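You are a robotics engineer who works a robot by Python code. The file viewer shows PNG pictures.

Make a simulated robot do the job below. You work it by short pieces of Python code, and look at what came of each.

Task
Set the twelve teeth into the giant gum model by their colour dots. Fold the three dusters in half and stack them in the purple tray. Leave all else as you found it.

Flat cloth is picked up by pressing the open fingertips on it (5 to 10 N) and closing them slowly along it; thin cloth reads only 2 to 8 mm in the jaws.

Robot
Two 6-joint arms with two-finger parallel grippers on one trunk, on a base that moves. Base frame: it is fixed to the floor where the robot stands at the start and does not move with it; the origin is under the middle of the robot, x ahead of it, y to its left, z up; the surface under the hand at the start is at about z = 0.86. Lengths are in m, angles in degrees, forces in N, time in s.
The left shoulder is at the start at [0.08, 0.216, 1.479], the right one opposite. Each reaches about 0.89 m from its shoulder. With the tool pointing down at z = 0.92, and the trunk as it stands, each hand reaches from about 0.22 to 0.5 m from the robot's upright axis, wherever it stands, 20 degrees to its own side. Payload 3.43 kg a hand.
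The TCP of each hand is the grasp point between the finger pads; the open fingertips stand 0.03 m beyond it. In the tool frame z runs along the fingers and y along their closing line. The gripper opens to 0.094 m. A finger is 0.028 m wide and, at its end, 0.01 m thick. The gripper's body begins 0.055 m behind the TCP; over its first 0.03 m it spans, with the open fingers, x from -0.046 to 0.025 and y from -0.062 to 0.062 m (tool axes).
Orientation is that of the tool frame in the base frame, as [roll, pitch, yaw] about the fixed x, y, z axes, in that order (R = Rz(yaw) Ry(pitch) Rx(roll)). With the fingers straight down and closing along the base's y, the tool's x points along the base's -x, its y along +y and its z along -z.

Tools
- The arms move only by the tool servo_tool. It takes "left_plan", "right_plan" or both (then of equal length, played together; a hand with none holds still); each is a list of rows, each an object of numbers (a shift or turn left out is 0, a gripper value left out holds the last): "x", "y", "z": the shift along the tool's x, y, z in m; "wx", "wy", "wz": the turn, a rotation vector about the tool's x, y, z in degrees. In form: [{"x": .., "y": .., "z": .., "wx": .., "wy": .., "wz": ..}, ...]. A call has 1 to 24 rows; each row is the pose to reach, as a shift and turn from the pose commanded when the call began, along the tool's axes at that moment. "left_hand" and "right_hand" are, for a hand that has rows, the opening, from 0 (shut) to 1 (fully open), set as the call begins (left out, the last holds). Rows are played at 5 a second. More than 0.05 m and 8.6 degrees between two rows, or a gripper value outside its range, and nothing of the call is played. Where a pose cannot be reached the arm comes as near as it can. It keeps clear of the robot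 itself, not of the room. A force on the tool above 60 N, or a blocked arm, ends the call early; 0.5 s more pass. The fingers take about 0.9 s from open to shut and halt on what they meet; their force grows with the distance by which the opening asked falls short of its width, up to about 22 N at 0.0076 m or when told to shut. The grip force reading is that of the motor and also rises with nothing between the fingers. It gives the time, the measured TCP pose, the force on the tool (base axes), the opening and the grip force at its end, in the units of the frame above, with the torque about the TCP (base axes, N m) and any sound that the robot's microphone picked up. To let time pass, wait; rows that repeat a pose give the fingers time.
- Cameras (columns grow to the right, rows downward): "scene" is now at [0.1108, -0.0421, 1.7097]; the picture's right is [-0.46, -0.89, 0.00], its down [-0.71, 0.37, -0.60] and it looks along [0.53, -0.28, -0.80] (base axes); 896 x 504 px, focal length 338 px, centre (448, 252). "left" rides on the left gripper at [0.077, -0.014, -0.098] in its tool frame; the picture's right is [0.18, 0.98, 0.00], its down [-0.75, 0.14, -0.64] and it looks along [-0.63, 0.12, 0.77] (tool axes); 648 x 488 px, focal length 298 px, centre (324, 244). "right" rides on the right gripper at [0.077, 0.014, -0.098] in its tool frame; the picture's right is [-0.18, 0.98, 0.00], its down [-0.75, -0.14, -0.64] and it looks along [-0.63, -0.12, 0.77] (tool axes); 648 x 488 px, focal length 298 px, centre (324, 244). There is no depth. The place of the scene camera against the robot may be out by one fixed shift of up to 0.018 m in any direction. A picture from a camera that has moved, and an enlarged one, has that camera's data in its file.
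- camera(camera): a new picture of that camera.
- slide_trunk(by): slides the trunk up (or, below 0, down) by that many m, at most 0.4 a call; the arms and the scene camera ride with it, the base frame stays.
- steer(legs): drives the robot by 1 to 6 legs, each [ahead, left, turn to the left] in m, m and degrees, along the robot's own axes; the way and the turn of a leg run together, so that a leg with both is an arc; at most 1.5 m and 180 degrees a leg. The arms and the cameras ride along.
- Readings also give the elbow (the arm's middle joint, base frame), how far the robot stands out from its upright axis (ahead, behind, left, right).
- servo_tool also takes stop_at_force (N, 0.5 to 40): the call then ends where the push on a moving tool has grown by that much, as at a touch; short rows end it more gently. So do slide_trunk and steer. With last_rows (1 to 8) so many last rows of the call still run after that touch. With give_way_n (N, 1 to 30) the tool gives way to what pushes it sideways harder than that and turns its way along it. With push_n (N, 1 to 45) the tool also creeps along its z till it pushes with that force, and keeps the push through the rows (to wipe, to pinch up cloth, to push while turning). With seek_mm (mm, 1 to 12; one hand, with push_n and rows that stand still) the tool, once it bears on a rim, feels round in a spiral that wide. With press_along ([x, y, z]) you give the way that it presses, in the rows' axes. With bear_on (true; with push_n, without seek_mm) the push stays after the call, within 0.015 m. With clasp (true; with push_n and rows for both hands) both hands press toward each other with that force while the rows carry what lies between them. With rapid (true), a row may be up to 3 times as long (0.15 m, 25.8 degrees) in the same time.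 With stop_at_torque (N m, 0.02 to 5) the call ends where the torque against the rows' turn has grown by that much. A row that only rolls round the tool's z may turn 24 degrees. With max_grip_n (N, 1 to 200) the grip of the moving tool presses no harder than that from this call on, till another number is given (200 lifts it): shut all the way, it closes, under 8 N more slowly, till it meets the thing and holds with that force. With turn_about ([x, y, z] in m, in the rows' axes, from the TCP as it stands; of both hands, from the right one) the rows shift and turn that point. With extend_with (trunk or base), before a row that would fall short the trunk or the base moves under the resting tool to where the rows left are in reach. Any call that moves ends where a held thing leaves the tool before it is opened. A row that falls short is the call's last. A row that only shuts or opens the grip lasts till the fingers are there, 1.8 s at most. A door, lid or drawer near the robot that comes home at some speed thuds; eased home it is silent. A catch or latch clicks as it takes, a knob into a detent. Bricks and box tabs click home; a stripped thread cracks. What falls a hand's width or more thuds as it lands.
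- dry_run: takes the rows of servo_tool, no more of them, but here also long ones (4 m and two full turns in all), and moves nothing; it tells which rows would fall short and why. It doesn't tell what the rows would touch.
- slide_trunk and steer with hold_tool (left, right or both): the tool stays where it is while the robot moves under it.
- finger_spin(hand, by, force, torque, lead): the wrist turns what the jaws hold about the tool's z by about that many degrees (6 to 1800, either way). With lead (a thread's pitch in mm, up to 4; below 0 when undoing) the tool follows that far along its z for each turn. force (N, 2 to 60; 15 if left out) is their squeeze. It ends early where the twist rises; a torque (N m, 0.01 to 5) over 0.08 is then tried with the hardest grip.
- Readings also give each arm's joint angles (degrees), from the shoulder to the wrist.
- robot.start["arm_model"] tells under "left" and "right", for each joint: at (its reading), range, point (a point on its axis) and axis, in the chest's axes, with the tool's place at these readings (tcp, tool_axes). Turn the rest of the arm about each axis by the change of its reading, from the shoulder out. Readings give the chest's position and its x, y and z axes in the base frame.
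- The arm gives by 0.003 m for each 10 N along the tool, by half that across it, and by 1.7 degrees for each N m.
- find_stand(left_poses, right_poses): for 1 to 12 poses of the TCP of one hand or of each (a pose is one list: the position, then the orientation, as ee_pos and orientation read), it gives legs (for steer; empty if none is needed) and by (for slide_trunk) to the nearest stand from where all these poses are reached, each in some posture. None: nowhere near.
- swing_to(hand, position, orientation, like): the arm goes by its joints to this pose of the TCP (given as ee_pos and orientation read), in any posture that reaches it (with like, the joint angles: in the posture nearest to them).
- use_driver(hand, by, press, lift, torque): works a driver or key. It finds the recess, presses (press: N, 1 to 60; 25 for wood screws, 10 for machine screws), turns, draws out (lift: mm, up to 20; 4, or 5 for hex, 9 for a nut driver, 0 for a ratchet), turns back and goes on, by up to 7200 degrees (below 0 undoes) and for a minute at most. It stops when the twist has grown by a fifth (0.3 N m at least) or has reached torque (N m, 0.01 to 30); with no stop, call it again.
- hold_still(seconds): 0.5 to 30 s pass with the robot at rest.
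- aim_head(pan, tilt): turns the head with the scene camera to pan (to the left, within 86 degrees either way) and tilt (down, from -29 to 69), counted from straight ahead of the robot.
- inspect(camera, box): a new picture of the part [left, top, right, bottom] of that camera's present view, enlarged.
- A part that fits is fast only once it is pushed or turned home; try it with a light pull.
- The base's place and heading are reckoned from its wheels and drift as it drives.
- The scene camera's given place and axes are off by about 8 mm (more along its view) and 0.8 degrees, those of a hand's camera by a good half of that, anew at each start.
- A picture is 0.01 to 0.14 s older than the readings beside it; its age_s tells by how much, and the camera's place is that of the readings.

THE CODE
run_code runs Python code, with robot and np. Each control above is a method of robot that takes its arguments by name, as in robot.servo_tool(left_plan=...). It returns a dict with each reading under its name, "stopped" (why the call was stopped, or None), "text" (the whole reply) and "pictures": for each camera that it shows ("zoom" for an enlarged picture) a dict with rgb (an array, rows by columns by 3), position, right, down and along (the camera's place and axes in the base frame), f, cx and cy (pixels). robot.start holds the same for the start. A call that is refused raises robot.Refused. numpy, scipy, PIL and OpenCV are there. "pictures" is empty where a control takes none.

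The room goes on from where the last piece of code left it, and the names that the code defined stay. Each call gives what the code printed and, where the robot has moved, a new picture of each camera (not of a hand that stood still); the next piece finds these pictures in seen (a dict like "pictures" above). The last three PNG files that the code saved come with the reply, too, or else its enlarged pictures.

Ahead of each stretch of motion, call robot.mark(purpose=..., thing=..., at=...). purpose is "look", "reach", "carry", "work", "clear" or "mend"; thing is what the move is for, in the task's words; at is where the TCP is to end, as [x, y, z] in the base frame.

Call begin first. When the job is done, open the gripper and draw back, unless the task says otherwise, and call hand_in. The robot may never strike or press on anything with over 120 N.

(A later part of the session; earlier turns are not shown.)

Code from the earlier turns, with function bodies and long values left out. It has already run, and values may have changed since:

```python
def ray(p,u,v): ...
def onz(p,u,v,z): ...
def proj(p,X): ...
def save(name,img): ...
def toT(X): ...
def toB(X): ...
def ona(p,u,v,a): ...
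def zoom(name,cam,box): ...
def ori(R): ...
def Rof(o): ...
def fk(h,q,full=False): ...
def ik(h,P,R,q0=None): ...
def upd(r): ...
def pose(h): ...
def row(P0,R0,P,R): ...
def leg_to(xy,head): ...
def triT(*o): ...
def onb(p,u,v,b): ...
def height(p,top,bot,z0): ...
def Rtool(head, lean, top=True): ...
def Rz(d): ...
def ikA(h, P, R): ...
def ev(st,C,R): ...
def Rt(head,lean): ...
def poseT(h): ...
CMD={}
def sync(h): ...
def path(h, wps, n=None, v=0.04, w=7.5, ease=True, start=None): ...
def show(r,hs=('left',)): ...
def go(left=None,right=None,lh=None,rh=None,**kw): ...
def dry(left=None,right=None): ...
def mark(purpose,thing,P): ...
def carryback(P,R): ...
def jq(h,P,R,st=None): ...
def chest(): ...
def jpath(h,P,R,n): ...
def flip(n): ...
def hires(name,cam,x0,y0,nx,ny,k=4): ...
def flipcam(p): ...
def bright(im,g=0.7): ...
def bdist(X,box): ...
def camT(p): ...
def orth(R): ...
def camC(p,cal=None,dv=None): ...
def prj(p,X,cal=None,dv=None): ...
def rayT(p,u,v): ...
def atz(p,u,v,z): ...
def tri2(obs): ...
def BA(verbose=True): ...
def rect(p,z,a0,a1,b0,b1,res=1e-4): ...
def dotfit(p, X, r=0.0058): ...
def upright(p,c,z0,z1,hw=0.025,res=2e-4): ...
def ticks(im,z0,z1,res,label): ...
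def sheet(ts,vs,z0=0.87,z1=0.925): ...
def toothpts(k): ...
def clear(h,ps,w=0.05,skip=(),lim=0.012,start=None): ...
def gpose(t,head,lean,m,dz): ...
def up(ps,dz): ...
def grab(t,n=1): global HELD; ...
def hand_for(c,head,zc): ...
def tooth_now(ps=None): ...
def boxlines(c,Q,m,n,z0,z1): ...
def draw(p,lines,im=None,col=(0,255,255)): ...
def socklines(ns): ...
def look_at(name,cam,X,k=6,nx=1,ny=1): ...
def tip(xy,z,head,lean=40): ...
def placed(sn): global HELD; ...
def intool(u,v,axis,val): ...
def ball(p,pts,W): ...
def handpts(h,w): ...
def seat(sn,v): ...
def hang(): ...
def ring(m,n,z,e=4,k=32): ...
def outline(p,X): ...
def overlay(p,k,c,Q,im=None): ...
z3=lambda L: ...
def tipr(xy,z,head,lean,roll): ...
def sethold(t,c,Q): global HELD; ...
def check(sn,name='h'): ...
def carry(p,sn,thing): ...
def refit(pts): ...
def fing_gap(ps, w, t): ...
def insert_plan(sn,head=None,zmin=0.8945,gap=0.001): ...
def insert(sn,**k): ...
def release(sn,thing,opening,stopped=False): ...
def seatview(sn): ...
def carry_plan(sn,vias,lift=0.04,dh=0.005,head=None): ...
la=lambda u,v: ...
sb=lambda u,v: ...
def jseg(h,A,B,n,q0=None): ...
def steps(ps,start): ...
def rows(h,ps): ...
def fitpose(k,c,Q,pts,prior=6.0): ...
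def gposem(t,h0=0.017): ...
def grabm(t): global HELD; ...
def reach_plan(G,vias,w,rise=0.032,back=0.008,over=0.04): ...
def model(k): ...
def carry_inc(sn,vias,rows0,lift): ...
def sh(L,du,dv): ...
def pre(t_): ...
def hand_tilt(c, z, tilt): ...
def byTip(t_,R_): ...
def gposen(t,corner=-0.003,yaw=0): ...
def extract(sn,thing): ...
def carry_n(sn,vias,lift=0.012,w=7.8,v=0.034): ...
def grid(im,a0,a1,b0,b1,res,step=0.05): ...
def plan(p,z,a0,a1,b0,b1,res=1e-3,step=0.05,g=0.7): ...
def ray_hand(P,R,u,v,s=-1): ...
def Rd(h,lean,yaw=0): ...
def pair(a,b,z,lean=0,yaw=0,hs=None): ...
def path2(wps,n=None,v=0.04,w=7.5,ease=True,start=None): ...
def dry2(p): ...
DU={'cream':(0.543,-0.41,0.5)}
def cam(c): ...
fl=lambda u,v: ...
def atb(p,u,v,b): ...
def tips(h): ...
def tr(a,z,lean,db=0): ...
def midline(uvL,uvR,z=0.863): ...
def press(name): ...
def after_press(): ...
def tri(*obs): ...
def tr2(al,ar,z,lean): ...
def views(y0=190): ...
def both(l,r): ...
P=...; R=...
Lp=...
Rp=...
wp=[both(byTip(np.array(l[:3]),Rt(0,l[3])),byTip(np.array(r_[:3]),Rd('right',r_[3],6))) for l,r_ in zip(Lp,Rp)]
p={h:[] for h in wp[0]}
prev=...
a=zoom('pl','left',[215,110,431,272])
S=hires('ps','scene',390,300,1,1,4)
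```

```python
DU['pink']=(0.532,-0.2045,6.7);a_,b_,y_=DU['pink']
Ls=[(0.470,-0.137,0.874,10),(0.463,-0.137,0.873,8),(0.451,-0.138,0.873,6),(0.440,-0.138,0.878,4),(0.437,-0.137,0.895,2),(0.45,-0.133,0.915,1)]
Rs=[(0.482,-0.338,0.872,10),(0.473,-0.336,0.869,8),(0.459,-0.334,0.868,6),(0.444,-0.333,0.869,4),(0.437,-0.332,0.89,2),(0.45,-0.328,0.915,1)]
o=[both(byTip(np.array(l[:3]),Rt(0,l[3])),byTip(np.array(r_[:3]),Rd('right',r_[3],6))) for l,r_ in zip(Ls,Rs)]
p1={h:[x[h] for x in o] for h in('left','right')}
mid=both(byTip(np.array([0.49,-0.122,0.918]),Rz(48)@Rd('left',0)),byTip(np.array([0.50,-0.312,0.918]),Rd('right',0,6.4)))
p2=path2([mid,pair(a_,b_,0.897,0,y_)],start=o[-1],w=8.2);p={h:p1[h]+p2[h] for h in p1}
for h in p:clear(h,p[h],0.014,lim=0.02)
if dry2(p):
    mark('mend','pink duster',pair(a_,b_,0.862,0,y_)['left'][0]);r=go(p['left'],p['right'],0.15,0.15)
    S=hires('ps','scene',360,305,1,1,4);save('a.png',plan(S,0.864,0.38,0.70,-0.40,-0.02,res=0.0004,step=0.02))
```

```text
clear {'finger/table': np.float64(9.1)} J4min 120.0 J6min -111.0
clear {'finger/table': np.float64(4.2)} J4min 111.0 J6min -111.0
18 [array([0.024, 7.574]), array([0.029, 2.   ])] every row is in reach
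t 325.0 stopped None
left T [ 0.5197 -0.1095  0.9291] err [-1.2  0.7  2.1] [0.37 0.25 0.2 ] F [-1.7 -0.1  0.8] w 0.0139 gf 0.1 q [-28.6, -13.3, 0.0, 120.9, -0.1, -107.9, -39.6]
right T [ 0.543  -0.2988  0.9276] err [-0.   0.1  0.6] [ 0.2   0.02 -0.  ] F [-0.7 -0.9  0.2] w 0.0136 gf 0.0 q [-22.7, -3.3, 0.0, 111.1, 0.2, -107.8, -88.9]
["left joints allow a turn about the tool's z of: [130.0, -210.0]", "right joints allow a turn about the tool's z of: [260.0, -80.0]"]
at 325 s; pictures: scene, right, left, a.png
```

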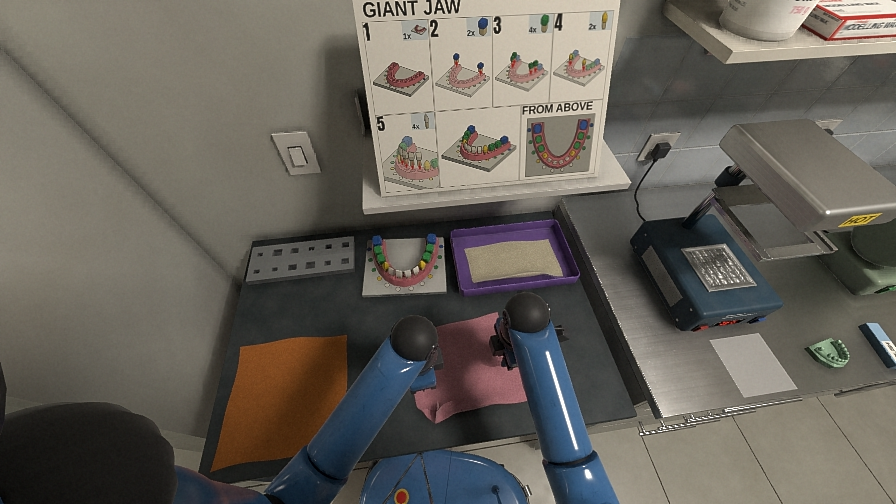

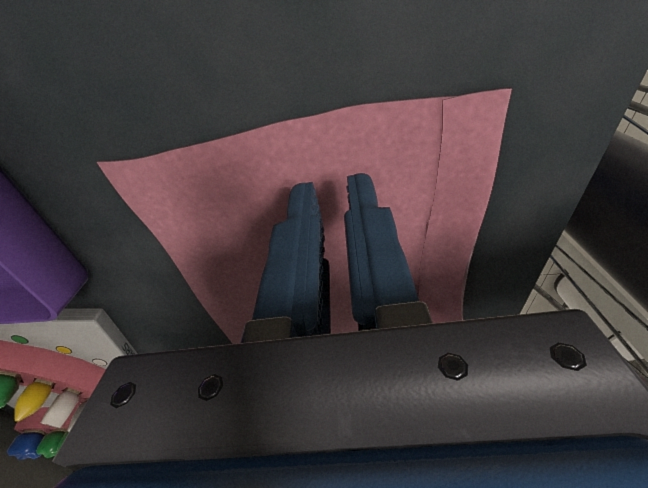

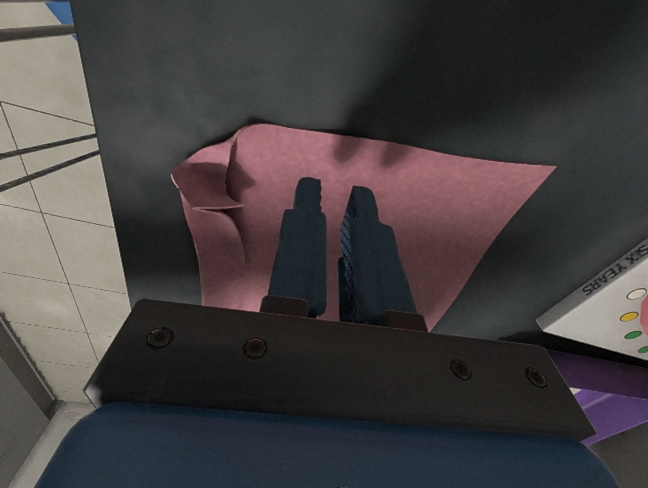

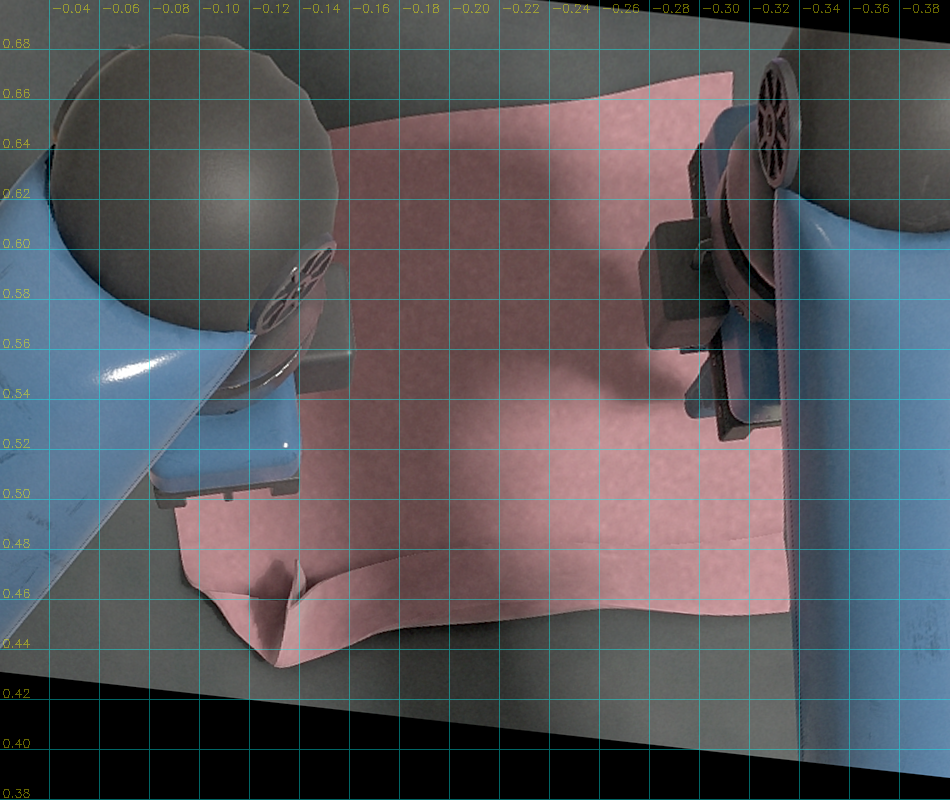

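```python
a=zoom('pl','left',[130,100,346,262]);b=zoom('pr','right',[380,70,596,232])
save('a.png',np.hstack([bright(a['rgb'][::-1,::-1]),bright(b['rgb'][::-1,::-1])]))
S=hires('ps','scene',395,355,1,1,6);save('b.png',bright(S['rgb']))
```

```text
at 325 s; pictures: a.png, b.png
```

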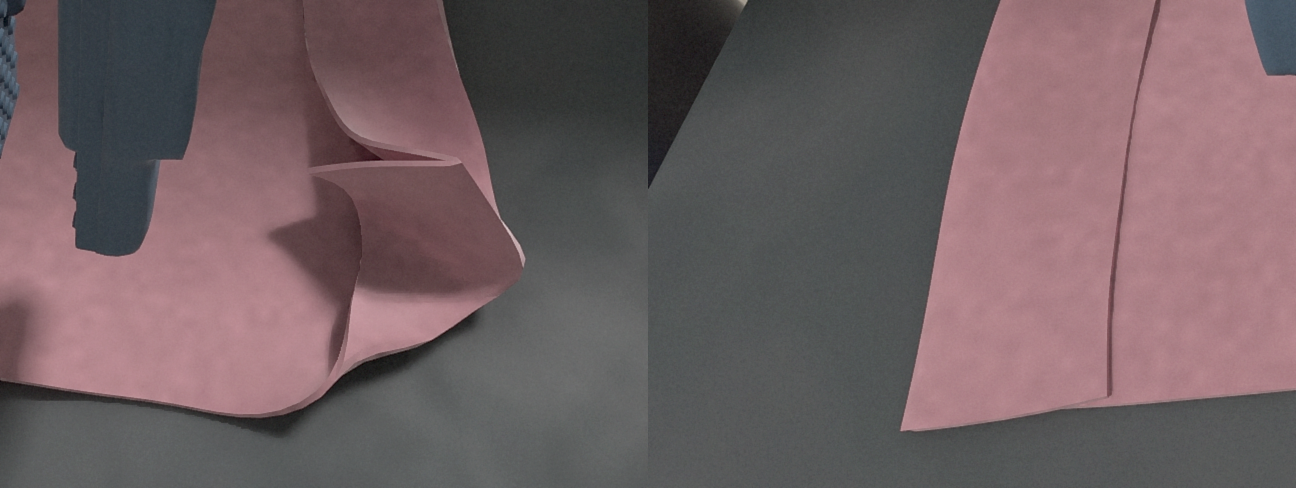

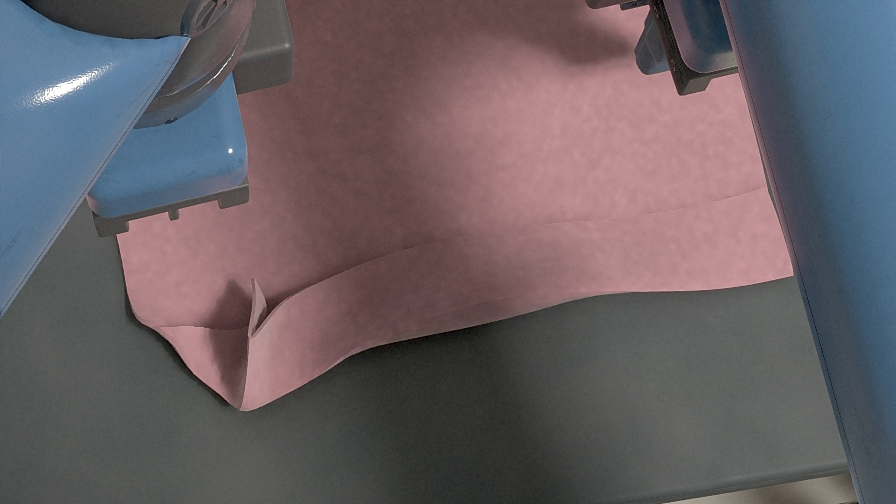

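```python
RL_=Rd('left',0,6.7);RR_=Rd('right',0,6.7)
def LT(a,b,z=0.8625,yaw=6.7):return byTip(np.array([a,b,z]),Rd('left',0,yaw))
def RT_(a,b,z=0.8625,yaw=6.7):return byTip(np.array([a,b,z]),Rd('right',0,yaw))
p=path2([both(LT(0.507,-0.160,0.876),RT_(0.548,-0.299,0.874)),both(LT(0.503,-0.165),RT_(0.548,-0.299,0.8615))],v=0.025)
S1=[LT(0.485,-0.161),LT(0.467,-0.156),LT(0.452,-0.148),LT(0.437,-0.137),LT(0.422,-0.125),LT(0.407,-0.112),LT(0.398,-0.104,0.867),LT(0.40,-0.104,0.885)]
print(robot.dry_run(left_plan=rows('left',p['left']+S1),right_plan=rows('right',p['right']+[p['right'][-1]]*len(S1)))['text'])
mark('mend','pink duster',S1[-2][0]);r=go(p['left'],p['right'])
r=go(None,[CMD['right']]*3,push_n=5)
```

```text
every row is in reach
t 326.3 stopped None
left T [ 0.5017 -0.1645  0.8946] err [-1.3  0.5  2.1] [0.39 0.15 0.3 ] F [-1.1  1.3  1.2] w 0.0139 gf 0.2 q [-38.9, -9.4, 0.0, 111.1, -0.1, -102.1, -29.2]
right T [ 0.548  -0.2992  0.8926] err [ 0.  -0.2  1.1] [ 0.2   0.02 -0.  ] F [ 1.  -1.3 -0.4] w 0.0136 gf 0.0 q [-22.5, -3.3, 0.0, 104.7, 0.2, -101.4, -89.1]
["left joints allow a turn about the tool's z of: [140.0, -200.0]", "right joints allow a turn about the tool's z of: [260.0, -80.0]"]
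t 327.0 stopped None
right T [ 0.548  -0.2993  0.8918] err [-0.  -0.3  0.3] [ 0.11 -0.09 -0.1 ] F [ 0.1 -1.2  5.5] w 0.0136 gf 0.0 q [-22.5, -3.3, 0.0, 104.6, 0.1, -101.2, -89.1]
["right joints allow a turn about the tool's z of: [260.0, -80.0]"]
at 327 s; pictures: scene, right, left
```

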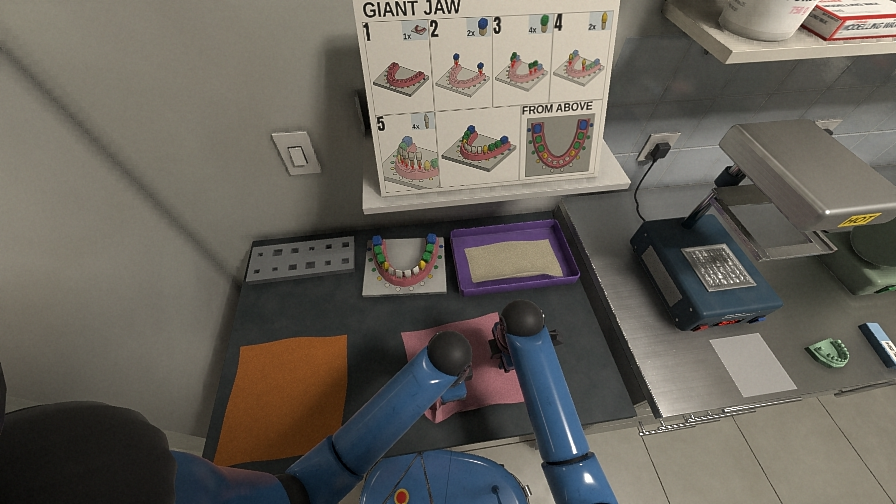

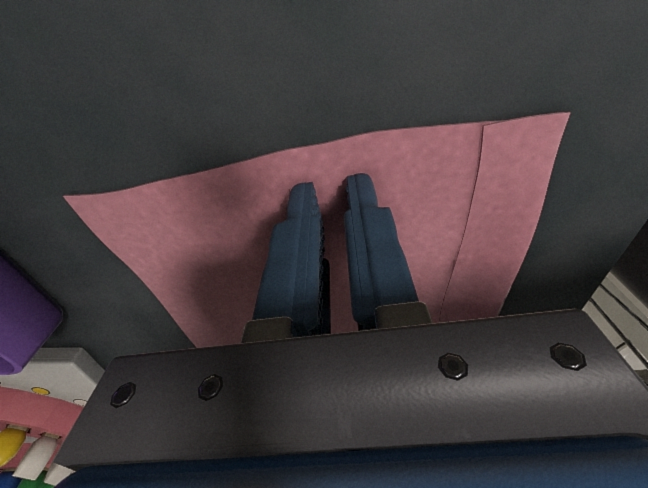

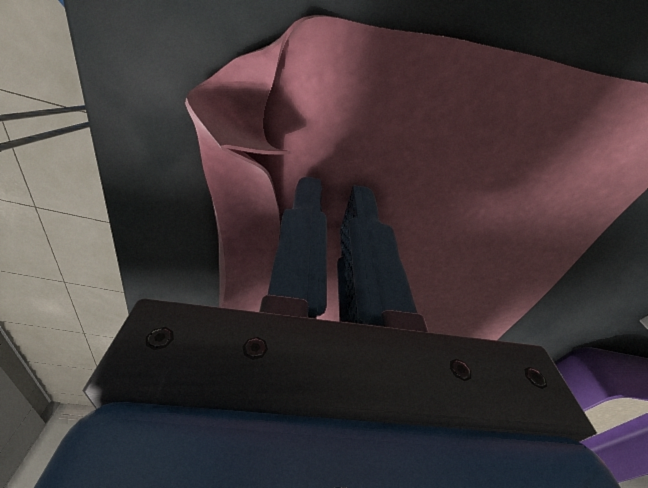

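```python
zs=0.8615
S1=[LT(0.492,-0.162,zs),LT(0.479,-0.159,zs),LT(0.467,-0.155,zs),LT(0.456,-0.150,zs),LT(0.445,-0.143,zs),LT(0.434,-0.135,zs),LT(0.423,-0.126,zs),LT(0.412,-0.117,zs),LT(0.402,-0.108,zs),LT(0.396,-0.102,0.868),LT(0.402,-0.104,0.89)]
r=go(S1)
S=hires('ps','scene',395,345,1,1,6);save('b.png',bright(S['rgb']))
```

```text
t 330.2 stopped None
left T [ 0.4002 -0.1047  0.9223] err [-1.8 -0.7  2.3] [0.39 0.15 0.3 ] F [-1.8  1.  -1.2] w 0.0139 gf 0.1 q [-52.7, -25.8, 0.0, 128.7, 0.0, -103.3, -15.4]
["left joints allow a turn about the tool's z of: [150.0, -50.0]"]
at 330 s; pictures: scene, left, b.png
```

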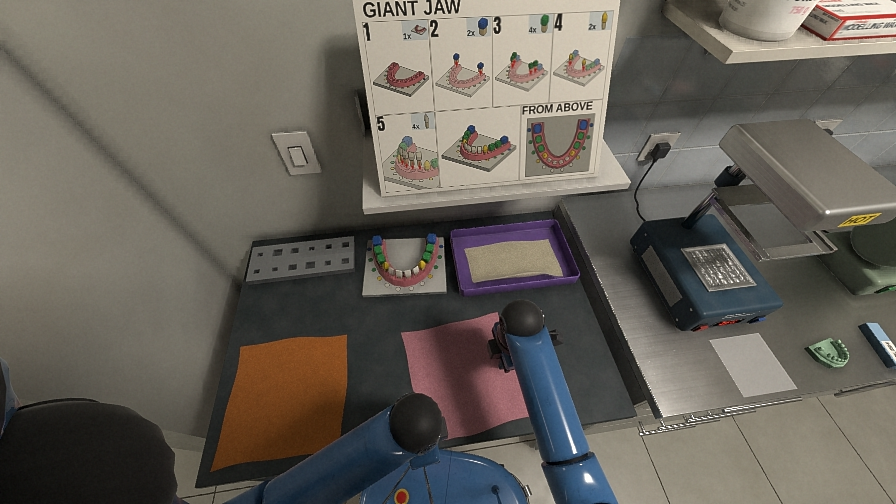

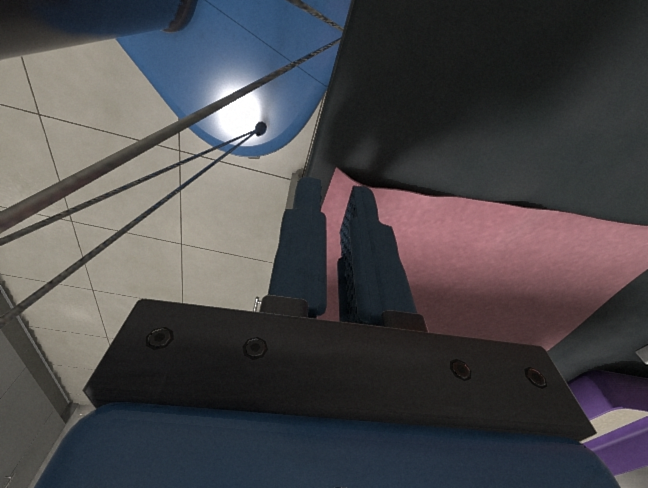

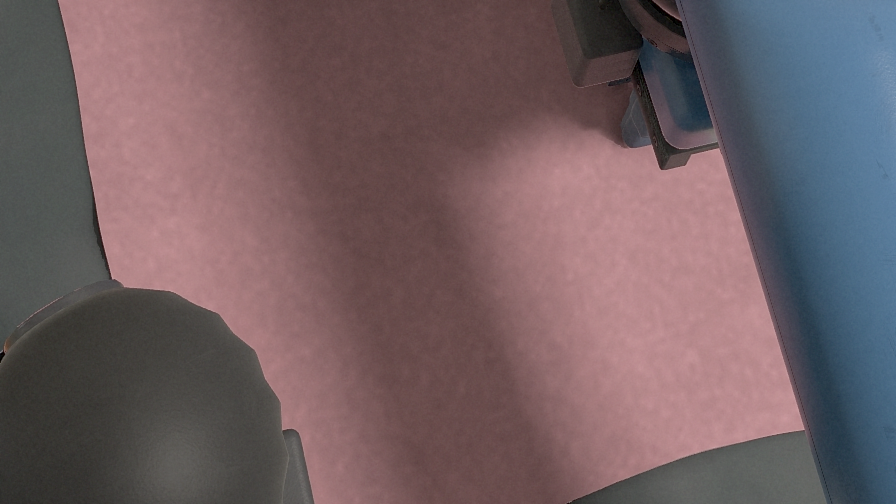

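```python
P,R=CMD['right'];CMD['right']=(np.array([P[0],P[1],poseT('right')[0][2]-0.0035]),R)
a_,b_,y_=DU['pink'];g=pair(a_,b_,0.885,0,y_)
pl=path('left',[LT(0.46,-0.107,0.895),g['left']]);pr=[RT_(0.548,-0.299,0.866),RT_(0.547,-0.299,0.876)]+path('right',[g['right']],n=len(pl)-2,start=RT_(0.547,-0.299,0.876))
p=both(pl,pr)
if dry2(p):
    mark('reach','pink duster',pair(a_,b_,0.862,0,y_)['left'][0]);r=go(pl,pr,0.45,None)
```

```text
5 [array([0.03, 0.  ]), array([0.01, 0.  ])] every row is in reach
t 331.8 stopped None
left T [ 0.5197 -0.1106  0.9167] err [-1.2 -0.4  1.7] [0.39 0.15 0.3 ] F [-1.6  0.6  0.1] w 0.0428 gf 0.1 q [-28.8, -13.6, 0.0, 118.8, -0.1, -105.6, -39.3]
right T [ 0.5432 -0.2987  0.9164] err [0.1 0.2 1.4] [ 0.2   0.02 -0.  ] F [ 0.7 -1.1  0.2] w 0.0136 gf 0.1 q [-22.7, -3.6, 0.0, 109.4, 0.2, -105.7, -88.9]
["left joints allow a turn about the tool's z of: [130.0, -210.0]", "right joints allow a turn about the tool's z of: [260.0, -80.0]"]
at 332 s; pictures: scene, right, left
```

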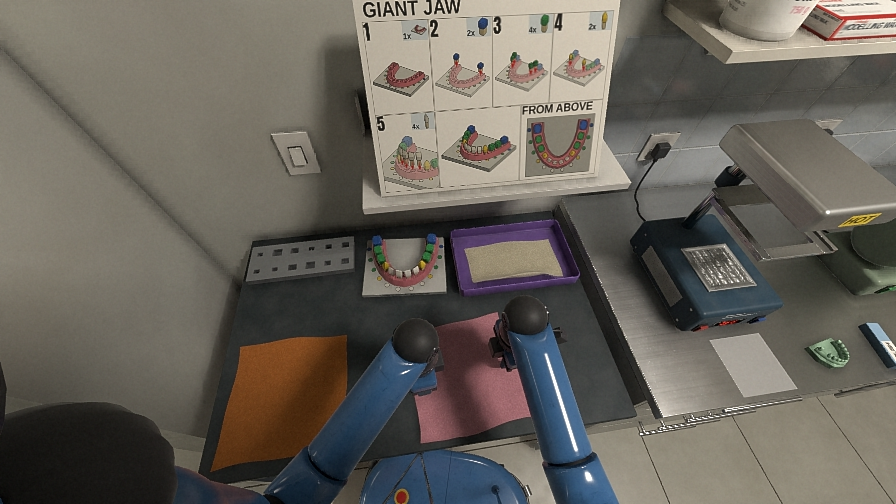

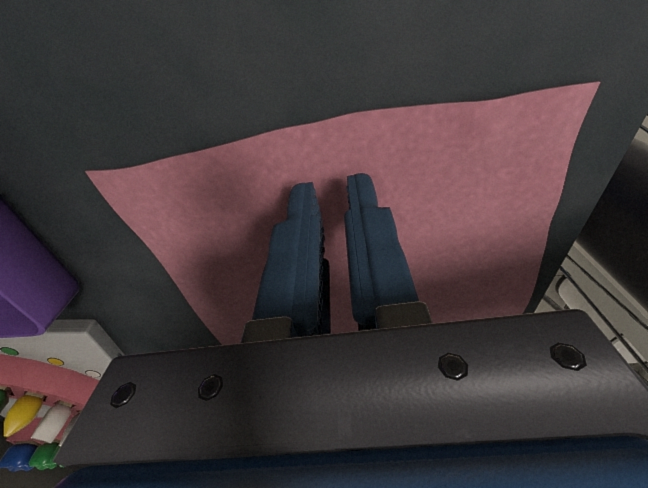

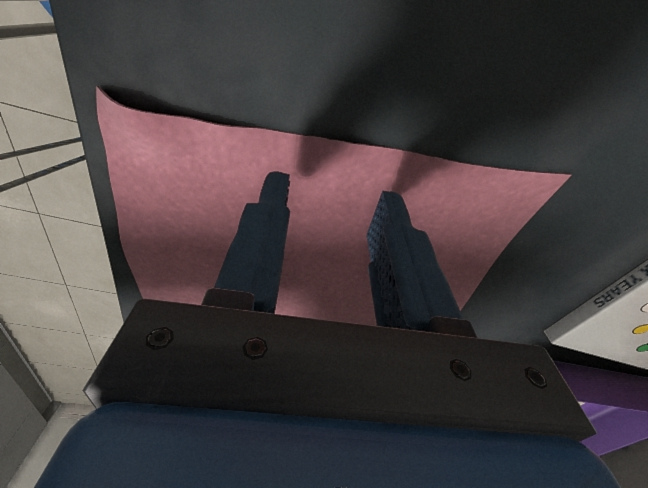

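```python
L=cam('left');Rr=cam('right');z=0.863
cl=[atz(L,*fl(*uv),z) for uv in((97,87),(571.5,175))];cr=[atz(Rr,*fl(*uv),z) for uv in((599.5,81.5),(85.5,171))]
print(cl,cr,np.linalg.norm(cl[0]-cl[1]),np.linalg.norm(cr[0]-cr[1]))
e=cr[1]-cl[1];yaw=np.degrees(np.arctan2(e[0],-e[1]));print('far edge yaw',yaw,'right side',np.degrees(np.arctan2((cr[1]-cr[0])[1],(cr[1]-cr[0])[0])))
d=np.array([np.cos(np.radians(6.5)),np.sin(np.radians(6.5)),0]);ml=cl[1]-0.1252*d;mr=cr[1]-0.128*d
print(ml,mr,(ml+mr)/2,np.degrees(np.arctan2(mr[0]-ml[0],ml[1]-mr[1])))
S=hires('ps','scene',360,305,1,1,4);save('a.png',plan(S,0.863,0.37,0.70,-0.40,-0.02,res=0.0004,step=0.02))
```

```text
[array([ 0.4023, -0.0968,  0.863 ]), array([ 0.6436, -0.0648,  0.863 ])] [array([ 0.4238, -0.3392,  0.863 ]), array([ 0.675 , -0.3145,  0.863 ])] 0.24349022996880898 0.2523149828360381
far edge yaw 7.14946528507551 right side 5.618924120188423
[ 0.5192 -0.079   0.863 ] [ 0.5478 -0.3289  0.863 ] [ 0.5335 -0.204   0.863 ] 6.511911285656026
at 332 s; pictures: a.png
```

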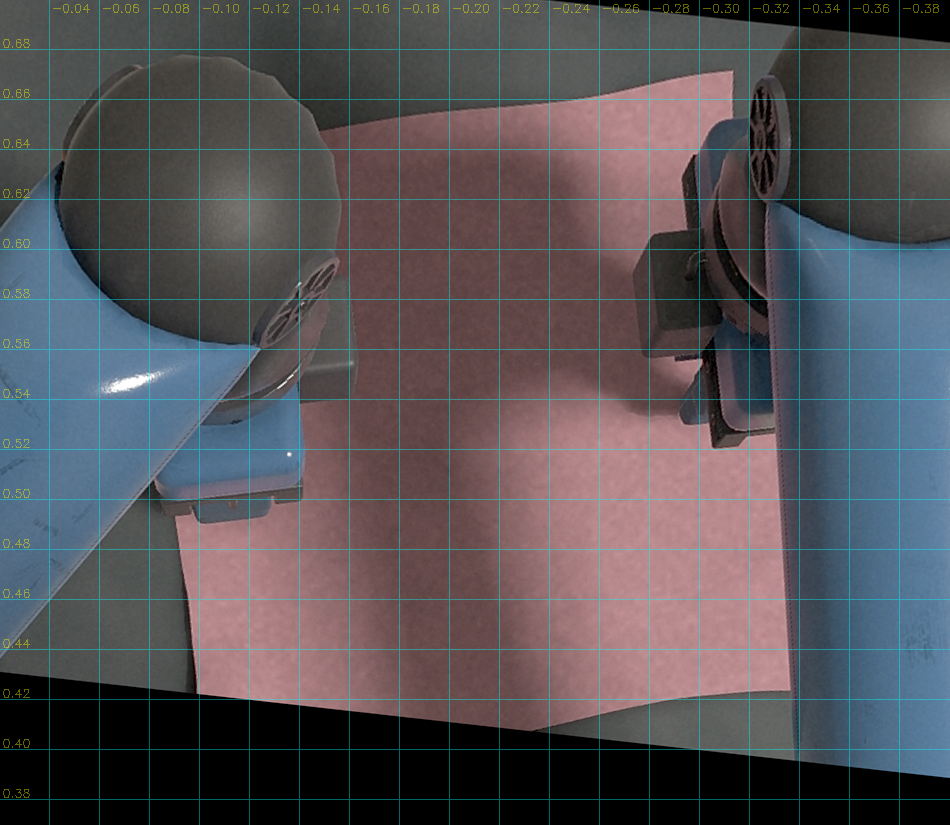

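```python
DU['pink']=(0.534,-0.204,6.7);a_,b_,y_=DU['pink']
g=pair(a_,b_,0.8635,0,y_);g['left']=(g['left'][0]+[0.0018,0,0],g['left'][1]);print(g['left'][0]-[0.0018,0,0],g['right'][0])
p=path2([g],n=4)
r=go(p['left'],p['right'],0.45,0.45)
mark('work','pink duster',pair(a_,b_,0.862,0,y_)['left'][0])
r=go([CMD['left']]*5,[CMD['right']]*5,push_n=8)
```

```text
[ 0.5229 -0.1096  0.8935] [ 0.5451 -0.2984  0.8935]
t 333.1 stopped None
left T [ 0.5236 -0.1101  0.8951] err [-1.2 -0.5  1.6] [0.29 0.14 0.3 ] F [-1.1  2.   2. ] w 0.0428 gf 0.0 q [-28.2, -13.6, 0.0, 115.0, -0.2, -101.7, -39.9]
right T [ 0.5449 -0.2983  0.8951] err [-0.2  0.   1.6] [ 0.21 -0.08 -0.  ] F [ 0.3 -0.3  0.2] w 0.0428 gf 0.1 q [-22.7, -3.8, 0.0, 105.7, 0.2, -101.9, -88.8]
["left joints allow a turn about the tool's z of: [130.0, -210.0]", "right joints allow a turn about the tool's z of: [260.0, -80.0]"]
t 334.9 stopped None
left T [ 0.5228 -0.1101  0.8917] err [-2.  -0.4 -1.8] [ 0.41 -0.05  0.3 ] F [-0.7  1.2  7.5] w 0.0408 gf 0.1 q [-28.3, -13.7, 0.0, 114.4, -0.3, -101.0, -39.8]
right T [ 0.5449 -0.2983  0.8917] err [-0.2  0.  -1.8] [ 0.01 -0.1  -0.1 ] F [-0.7 -0.7  8.6] w 0.0428 gf 0.1 q [-22.8, -3.7, 0.0, 104.9, 0.0, -101.2, -88.8]
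["left joints allow a turn about the tool's z of: [130.0, -210.0]", "right joints allow a turn about the tool's z of: [260.0, -80.0]"]
at 335 s; pictures: scene, right, left
```

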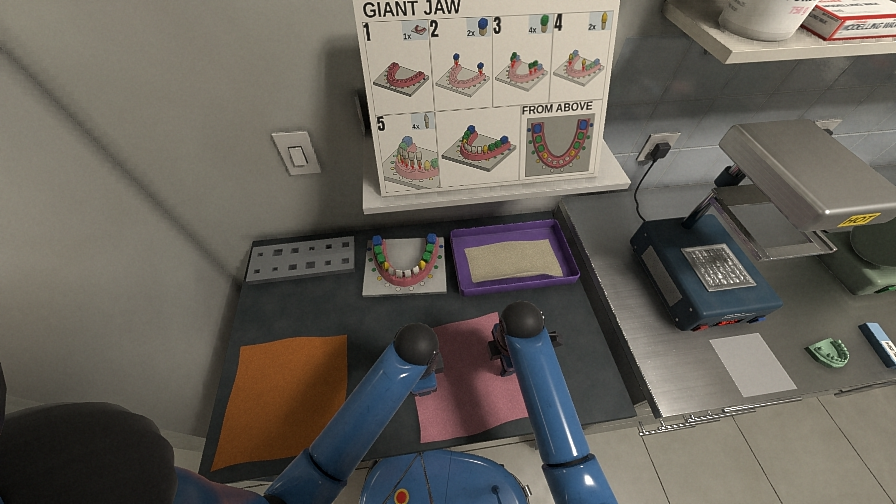

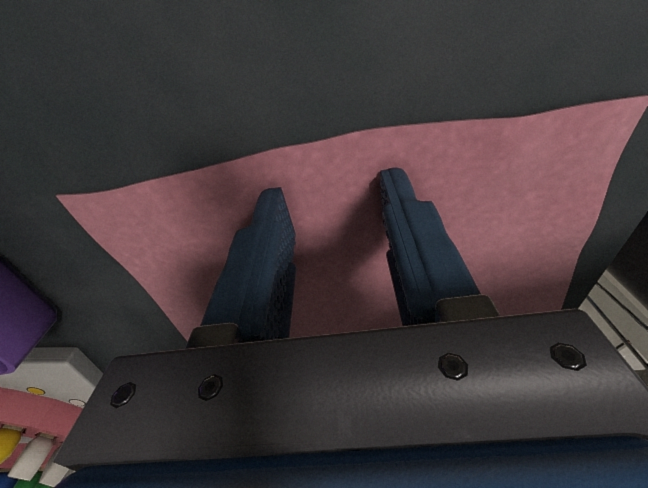

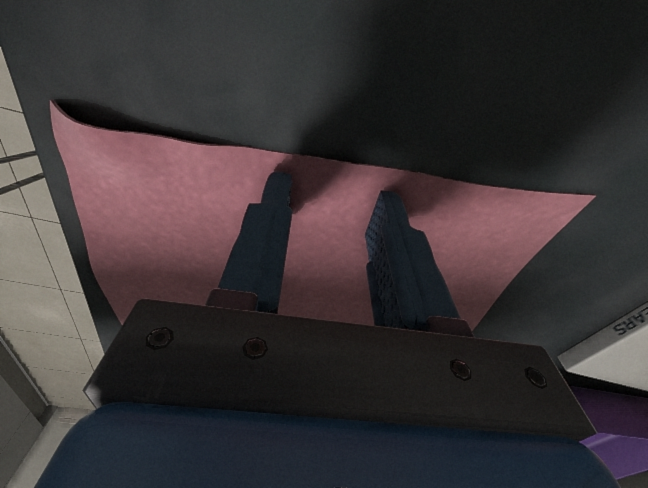

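```python
L0=cam('left');R0=cam('right')
r=go([CMD['left']]*3,[CMD['right']]*3,0.0,0.0,push_n=8,max_grip_n=7)
a=look_at('pl','left',poseT('left')[0]+[0,0.015,-0.02],4);b=look_at('pr','right',poseT('right')[0]+[0,-0.015,-0.02],4)
save('a.png',np.hstack([bright(a['rgb']),bright(b['rgb'])]))
```

```text
t 339.9 stopped None
left T [ 0.5229 -0.1101  0.8917] err [-1.8 -0.5 -1.8] [0.27 0.23 0.1 ] F [-2.1  1.6  8.7] w 0.0027 gf 6.8 q [-28.1, -13.6, 0.0, 114.2, 0.0, -101.1, -40.2]
right T [ 0.5443 -0.2981  0.8917] err [-0.8  0.3 -1.8] [-0.16 -0.32  0.1 ] F [-1.7  0.4  8. ] w 0.0027 gf 6.7 q [-23.0, -3.8, 0.0, 105.0, -0.2, -101.0, -88.8]
["left joints allow a turn about the tool's z of: [130.0, -210.0]", "right joints allow a turn about the tool's z of: [260.0, -80.0]"]
at 340 s; pictures: scene, right, left, a.png
```

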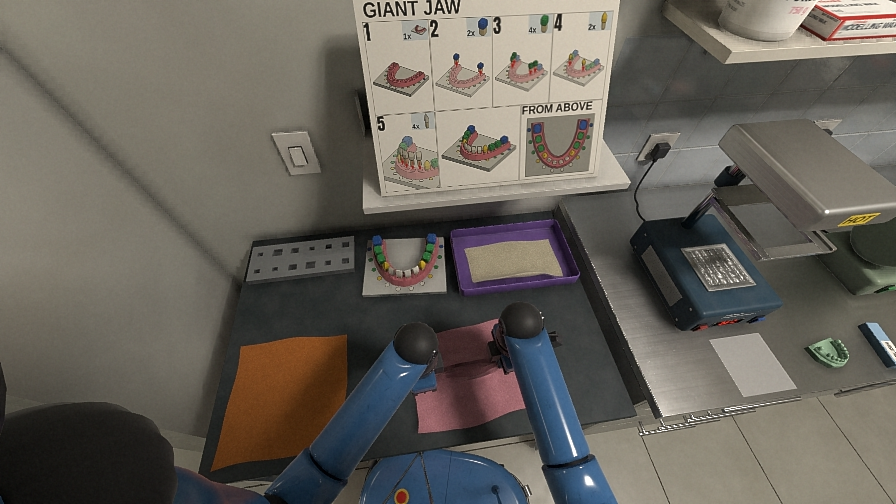

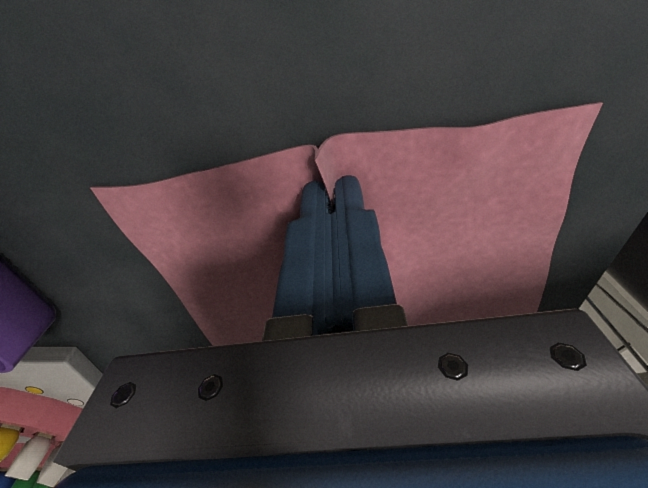

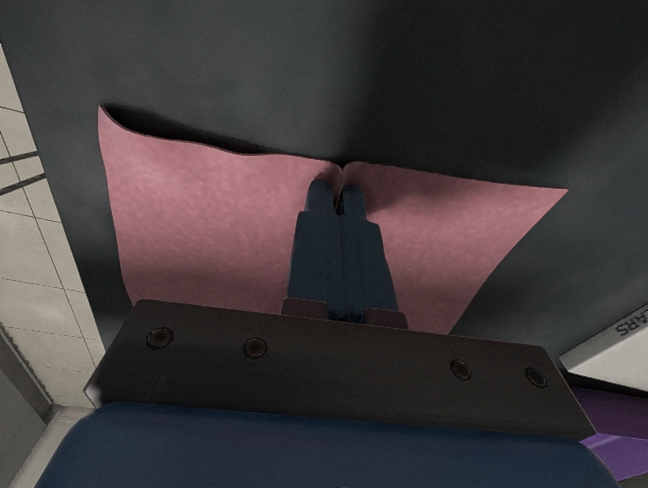

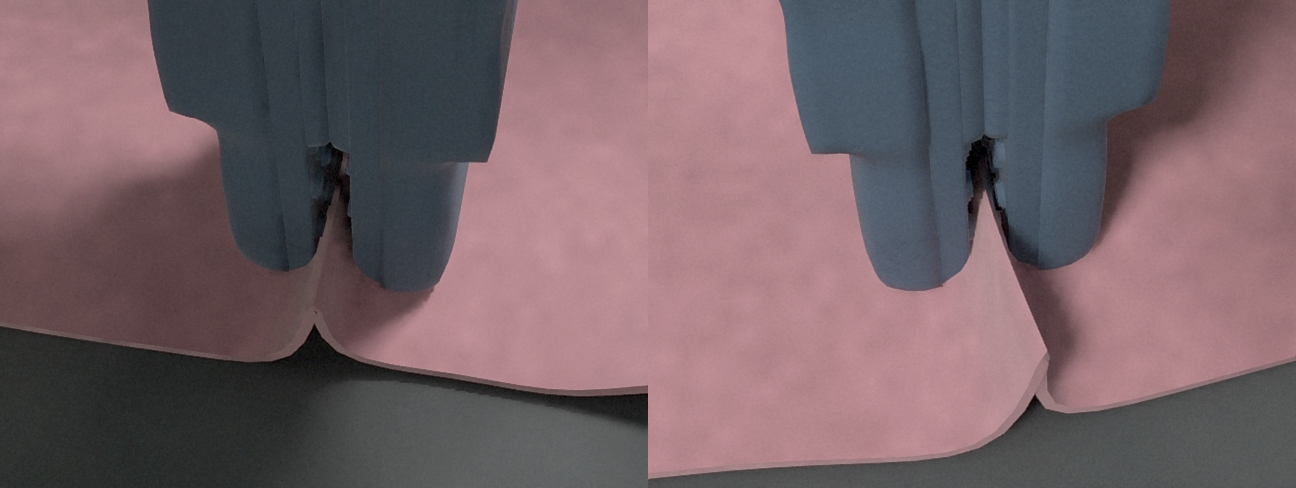

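```python
L=cam('left');Rr=cam('right');z=0.863;d=np.array([np.cos(np.radians(6.7)),np.sin(np.radians(6.7)),0])
for n,A,ua,B,ub,zz in(('near L',L0,(50,100),L,(99,105),0.872),('far L',L0,(596,196),L,(568.5,189.5),z),('near R',R0,(649,96),Rr,(602.5,102),z),('far R',R0,(56,195),Rr,(90,187.5),z)):
    x0,x1=atz(A,*fl(*ua),zz),atz(B,*fl(*ub),zz);h='left' if n[-1]=='L' else 'right'
    print(n,x1,'drawn in',round((x1-x0)@d*1000,1),'free',round((x1-tips(h))@d*1000,1))
```

```text
near L [ 0.4259 -0.0883  0.872 ] drawn in 16.8 free -93.7
far L [ 0.6268 -0.066   0.863 ] drawn in -15.5 free 108.5
near R [ 0.4406 -0.3377  0.863 ] drawn in 16.2 free -107.8
far R [ 0.6571 -0.3158  0.863 ] drawn in -18.6 free 109.9
at 340 s; pictures: none, as the robot has not moved
```

```python
def after_press(give=0.0046):
    for h in('left','right'):
        P,R=CMD[h];CMD[h]=(np.array([P[0],P[1],poseT(h)[0][2]-give]),R)
after_press(0.0052)
CMD['left']=(CMD['left'][0],CMD['left'][1])
a_,b_,y_=DU['pink']
p=path2([pair(a_,b_,0.89,0,y_),pair(a_+0.003,b_-0.001,0.945,12,y_),pair(a_+0.018,b_-0.015,0.992,23,6),pair(0.595,-0.30,1.018,35,3.5),pair(0.64,-0.365,1.027,42,2)],v=0.026,w=5.5)
for h in p:clear(h,p[h],0.003,lim=0.03,skip=('table',))
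if dry2(p):
    mark('carry','pink duster',tr(0.775,0.887,26)['left'][0]);r=go(p['left'],p['right'],0.0,0.0,max_grip_n=200)
    if r['stopped'] is None and min(r['left_gripper_width'],r['right_gripper_width'])>0.0015:
        p=path2([tr(0.70,1.030,47),tr(0.78,1.028,53),tr(0.85,1.013,56),tr(0.889,0.996,57)],v=0.024,w=5)
        for h in p:clear(h,p[h],0.003,lim=0.04)
        r=go(p['left'],p['right'])
```

```text
clear {} J4min 111.0 J6min -110.0
clear {} J4min 104.0 J6min -106.0
14 [array([0.024, 5.119]), array([0.024, 5.032])] every row is in reach
t 343.3 stopped None
left T [ 0.6168 -0.2705  1.0509] err [0.2 0.3 1.6] [-0.11  0.2   0.4 ] F [-1.   1.1 -1.3] w 0.0024 gf 22.2 q [-51.4, 7.8, 0.0, 111.5, -38.9, -98.8, -34.6]
right T [ 0.6233 -0.4606  1.0518] err [0.  0.1 2.5] [-0. -0.  0.] F [ 0.3 -2.2 -0.4] w 0.0027 gf 7.4 q [9.3, -4.9, 0.0, 126.3, 17.4, -82.8, -112.4]
["left joints allow a turn about the tool's z of: [130.0, -200.0]", "right joints allow a turn about the tool's z of: [280.0, -60.0]"]
clear {'body/shelf': np.float64(37.2), 'wrist/shelf': np.float64(37.1), 'forearm/shelf': np.float64(35.1)} J4min 70.0 J6min -98.0
clear {'body/shelf': np.float64(35.6), 'wrist/shelf': np.float64(33.1), 'forearm/shelf': np.float64(31.1)} J4min 74.0 J6min -82.0
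t 347.2 stopped None
left T [ 0.8607 -0.2846  1.0137] err [-0.2  1.3  1.4] [0.09 0.2  0.2 ] F [ 0.1  0.2 -1.9] w 0.0024 gf 21.9 q [-30.2, 26.2, 0.0, 70.4, -45.2, -59.9, -32.7]
right T [ 0.8668 -0.4756  1.015 ] err [-0.   0.2  2.7] [0.1 0.1 0.1] F [-0.8 -0.5 -0.4] w 0.0027 gf 7.0 q [1.1, 23.6, 0.0, 74.8, 21.5, -44.9, -115.6]
["left joints allow a turn about the tool's z of: [140.0, -200.0]", "right joints allow a turn about the tool's z of: [280.0, -50.0]"]
at 347 s; pictures: scene, right, left
```

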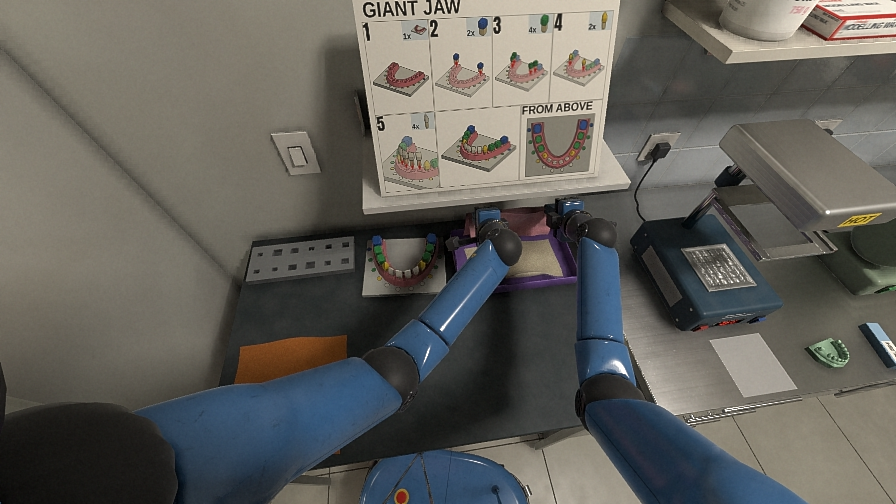

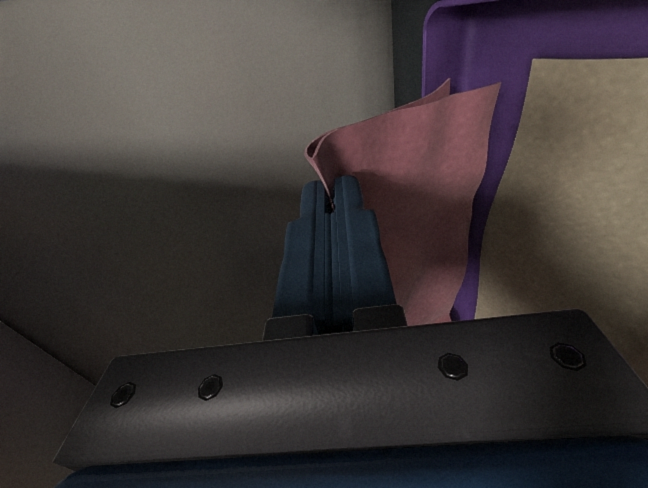

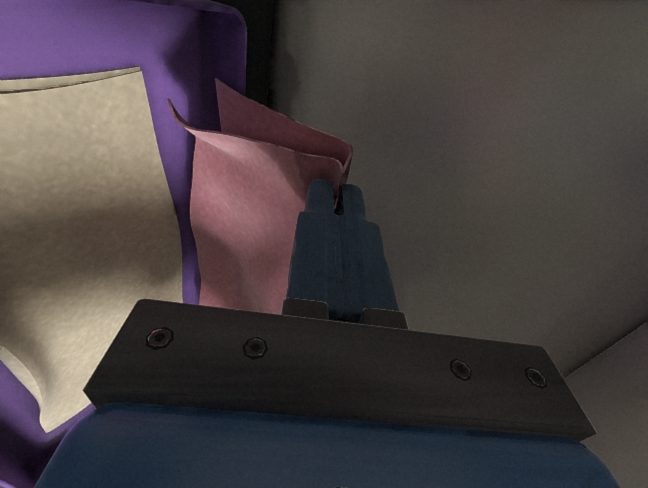

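```python
CMD['left']=up(CMD['left'],0.001);CMD['right']=up(CMD['right'],0.0018)
lay=[tr(0.887,0.978,56),tr(0.872,0.963,52),tr(0.84,0.937,44),tr(0.806,0.910,35),tr(0.773,0.887,26)]
def layviews():
    a=zoom('pl','left',[280,90,496,252]);b=zoom('pr','right',[165,80,381,242])
    save('a.png',np.hstack([bright(a['rgb'][::-1,::-1]),bright(b['rgb'][::-1,::-1])]))
    S=hires('ps','scene',440,215,1,1,6);save('b.png',plan(S,0.871,0.70,0.96,-0.57,-0.19,res=0.0004))
p=path2(lay,v=0.012,w=5)
for h in p:clear(h,p[h],0.003,lim=0.02)
if dry2(p):
    r=go(p['left'],p['right']);layviews()
```

```text
clear {'finger/table': np.float64(20.0), 'finger/trayF': np.float64(6.7), 'finger/floor': np.float64(17.0)} J4min 67.0 J6min -76.0
clear {'finger/table': np.float64(20.0), 'finger/trayF': np.float64(11.8), 'finger/floor': np.float64(17.0)} J4min 72.0 J6min -70.0
14 [array([0.011, 2.906]), array([0.012, 2.921])] every row is in reach
t 352.0 stopped None
left T [ 0.7562 -0.2883  0.9145] err [-0.7  0.9  0.5] [0.19 0.21 0.1 ] F [ 0.1  1.3 -0.4] w 0.0024 gf 22.0 q [-32.1, 23.6, 0.0, 69.8, -19.9, -76.7, -39.3]
right T [ 0.7632 -0.4792  0.9147] err [ 0.4 -0.2  0.7] [0.2  0.01 0.1 ] F [-0.9 -0.6 -0.4] w 0.0027 gf 6.9 q [2.0, 19.9, 0.0, 75.5, 8.8, -70.8, -109.9]
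["left joints allow a turn about the tool's z of: [130.0, -210.0]", "right joints allow a turn about the tool's z of: [280.0, -60.0]"]
at 352 s; pictures: scene, right, left, a.png, b.png
```

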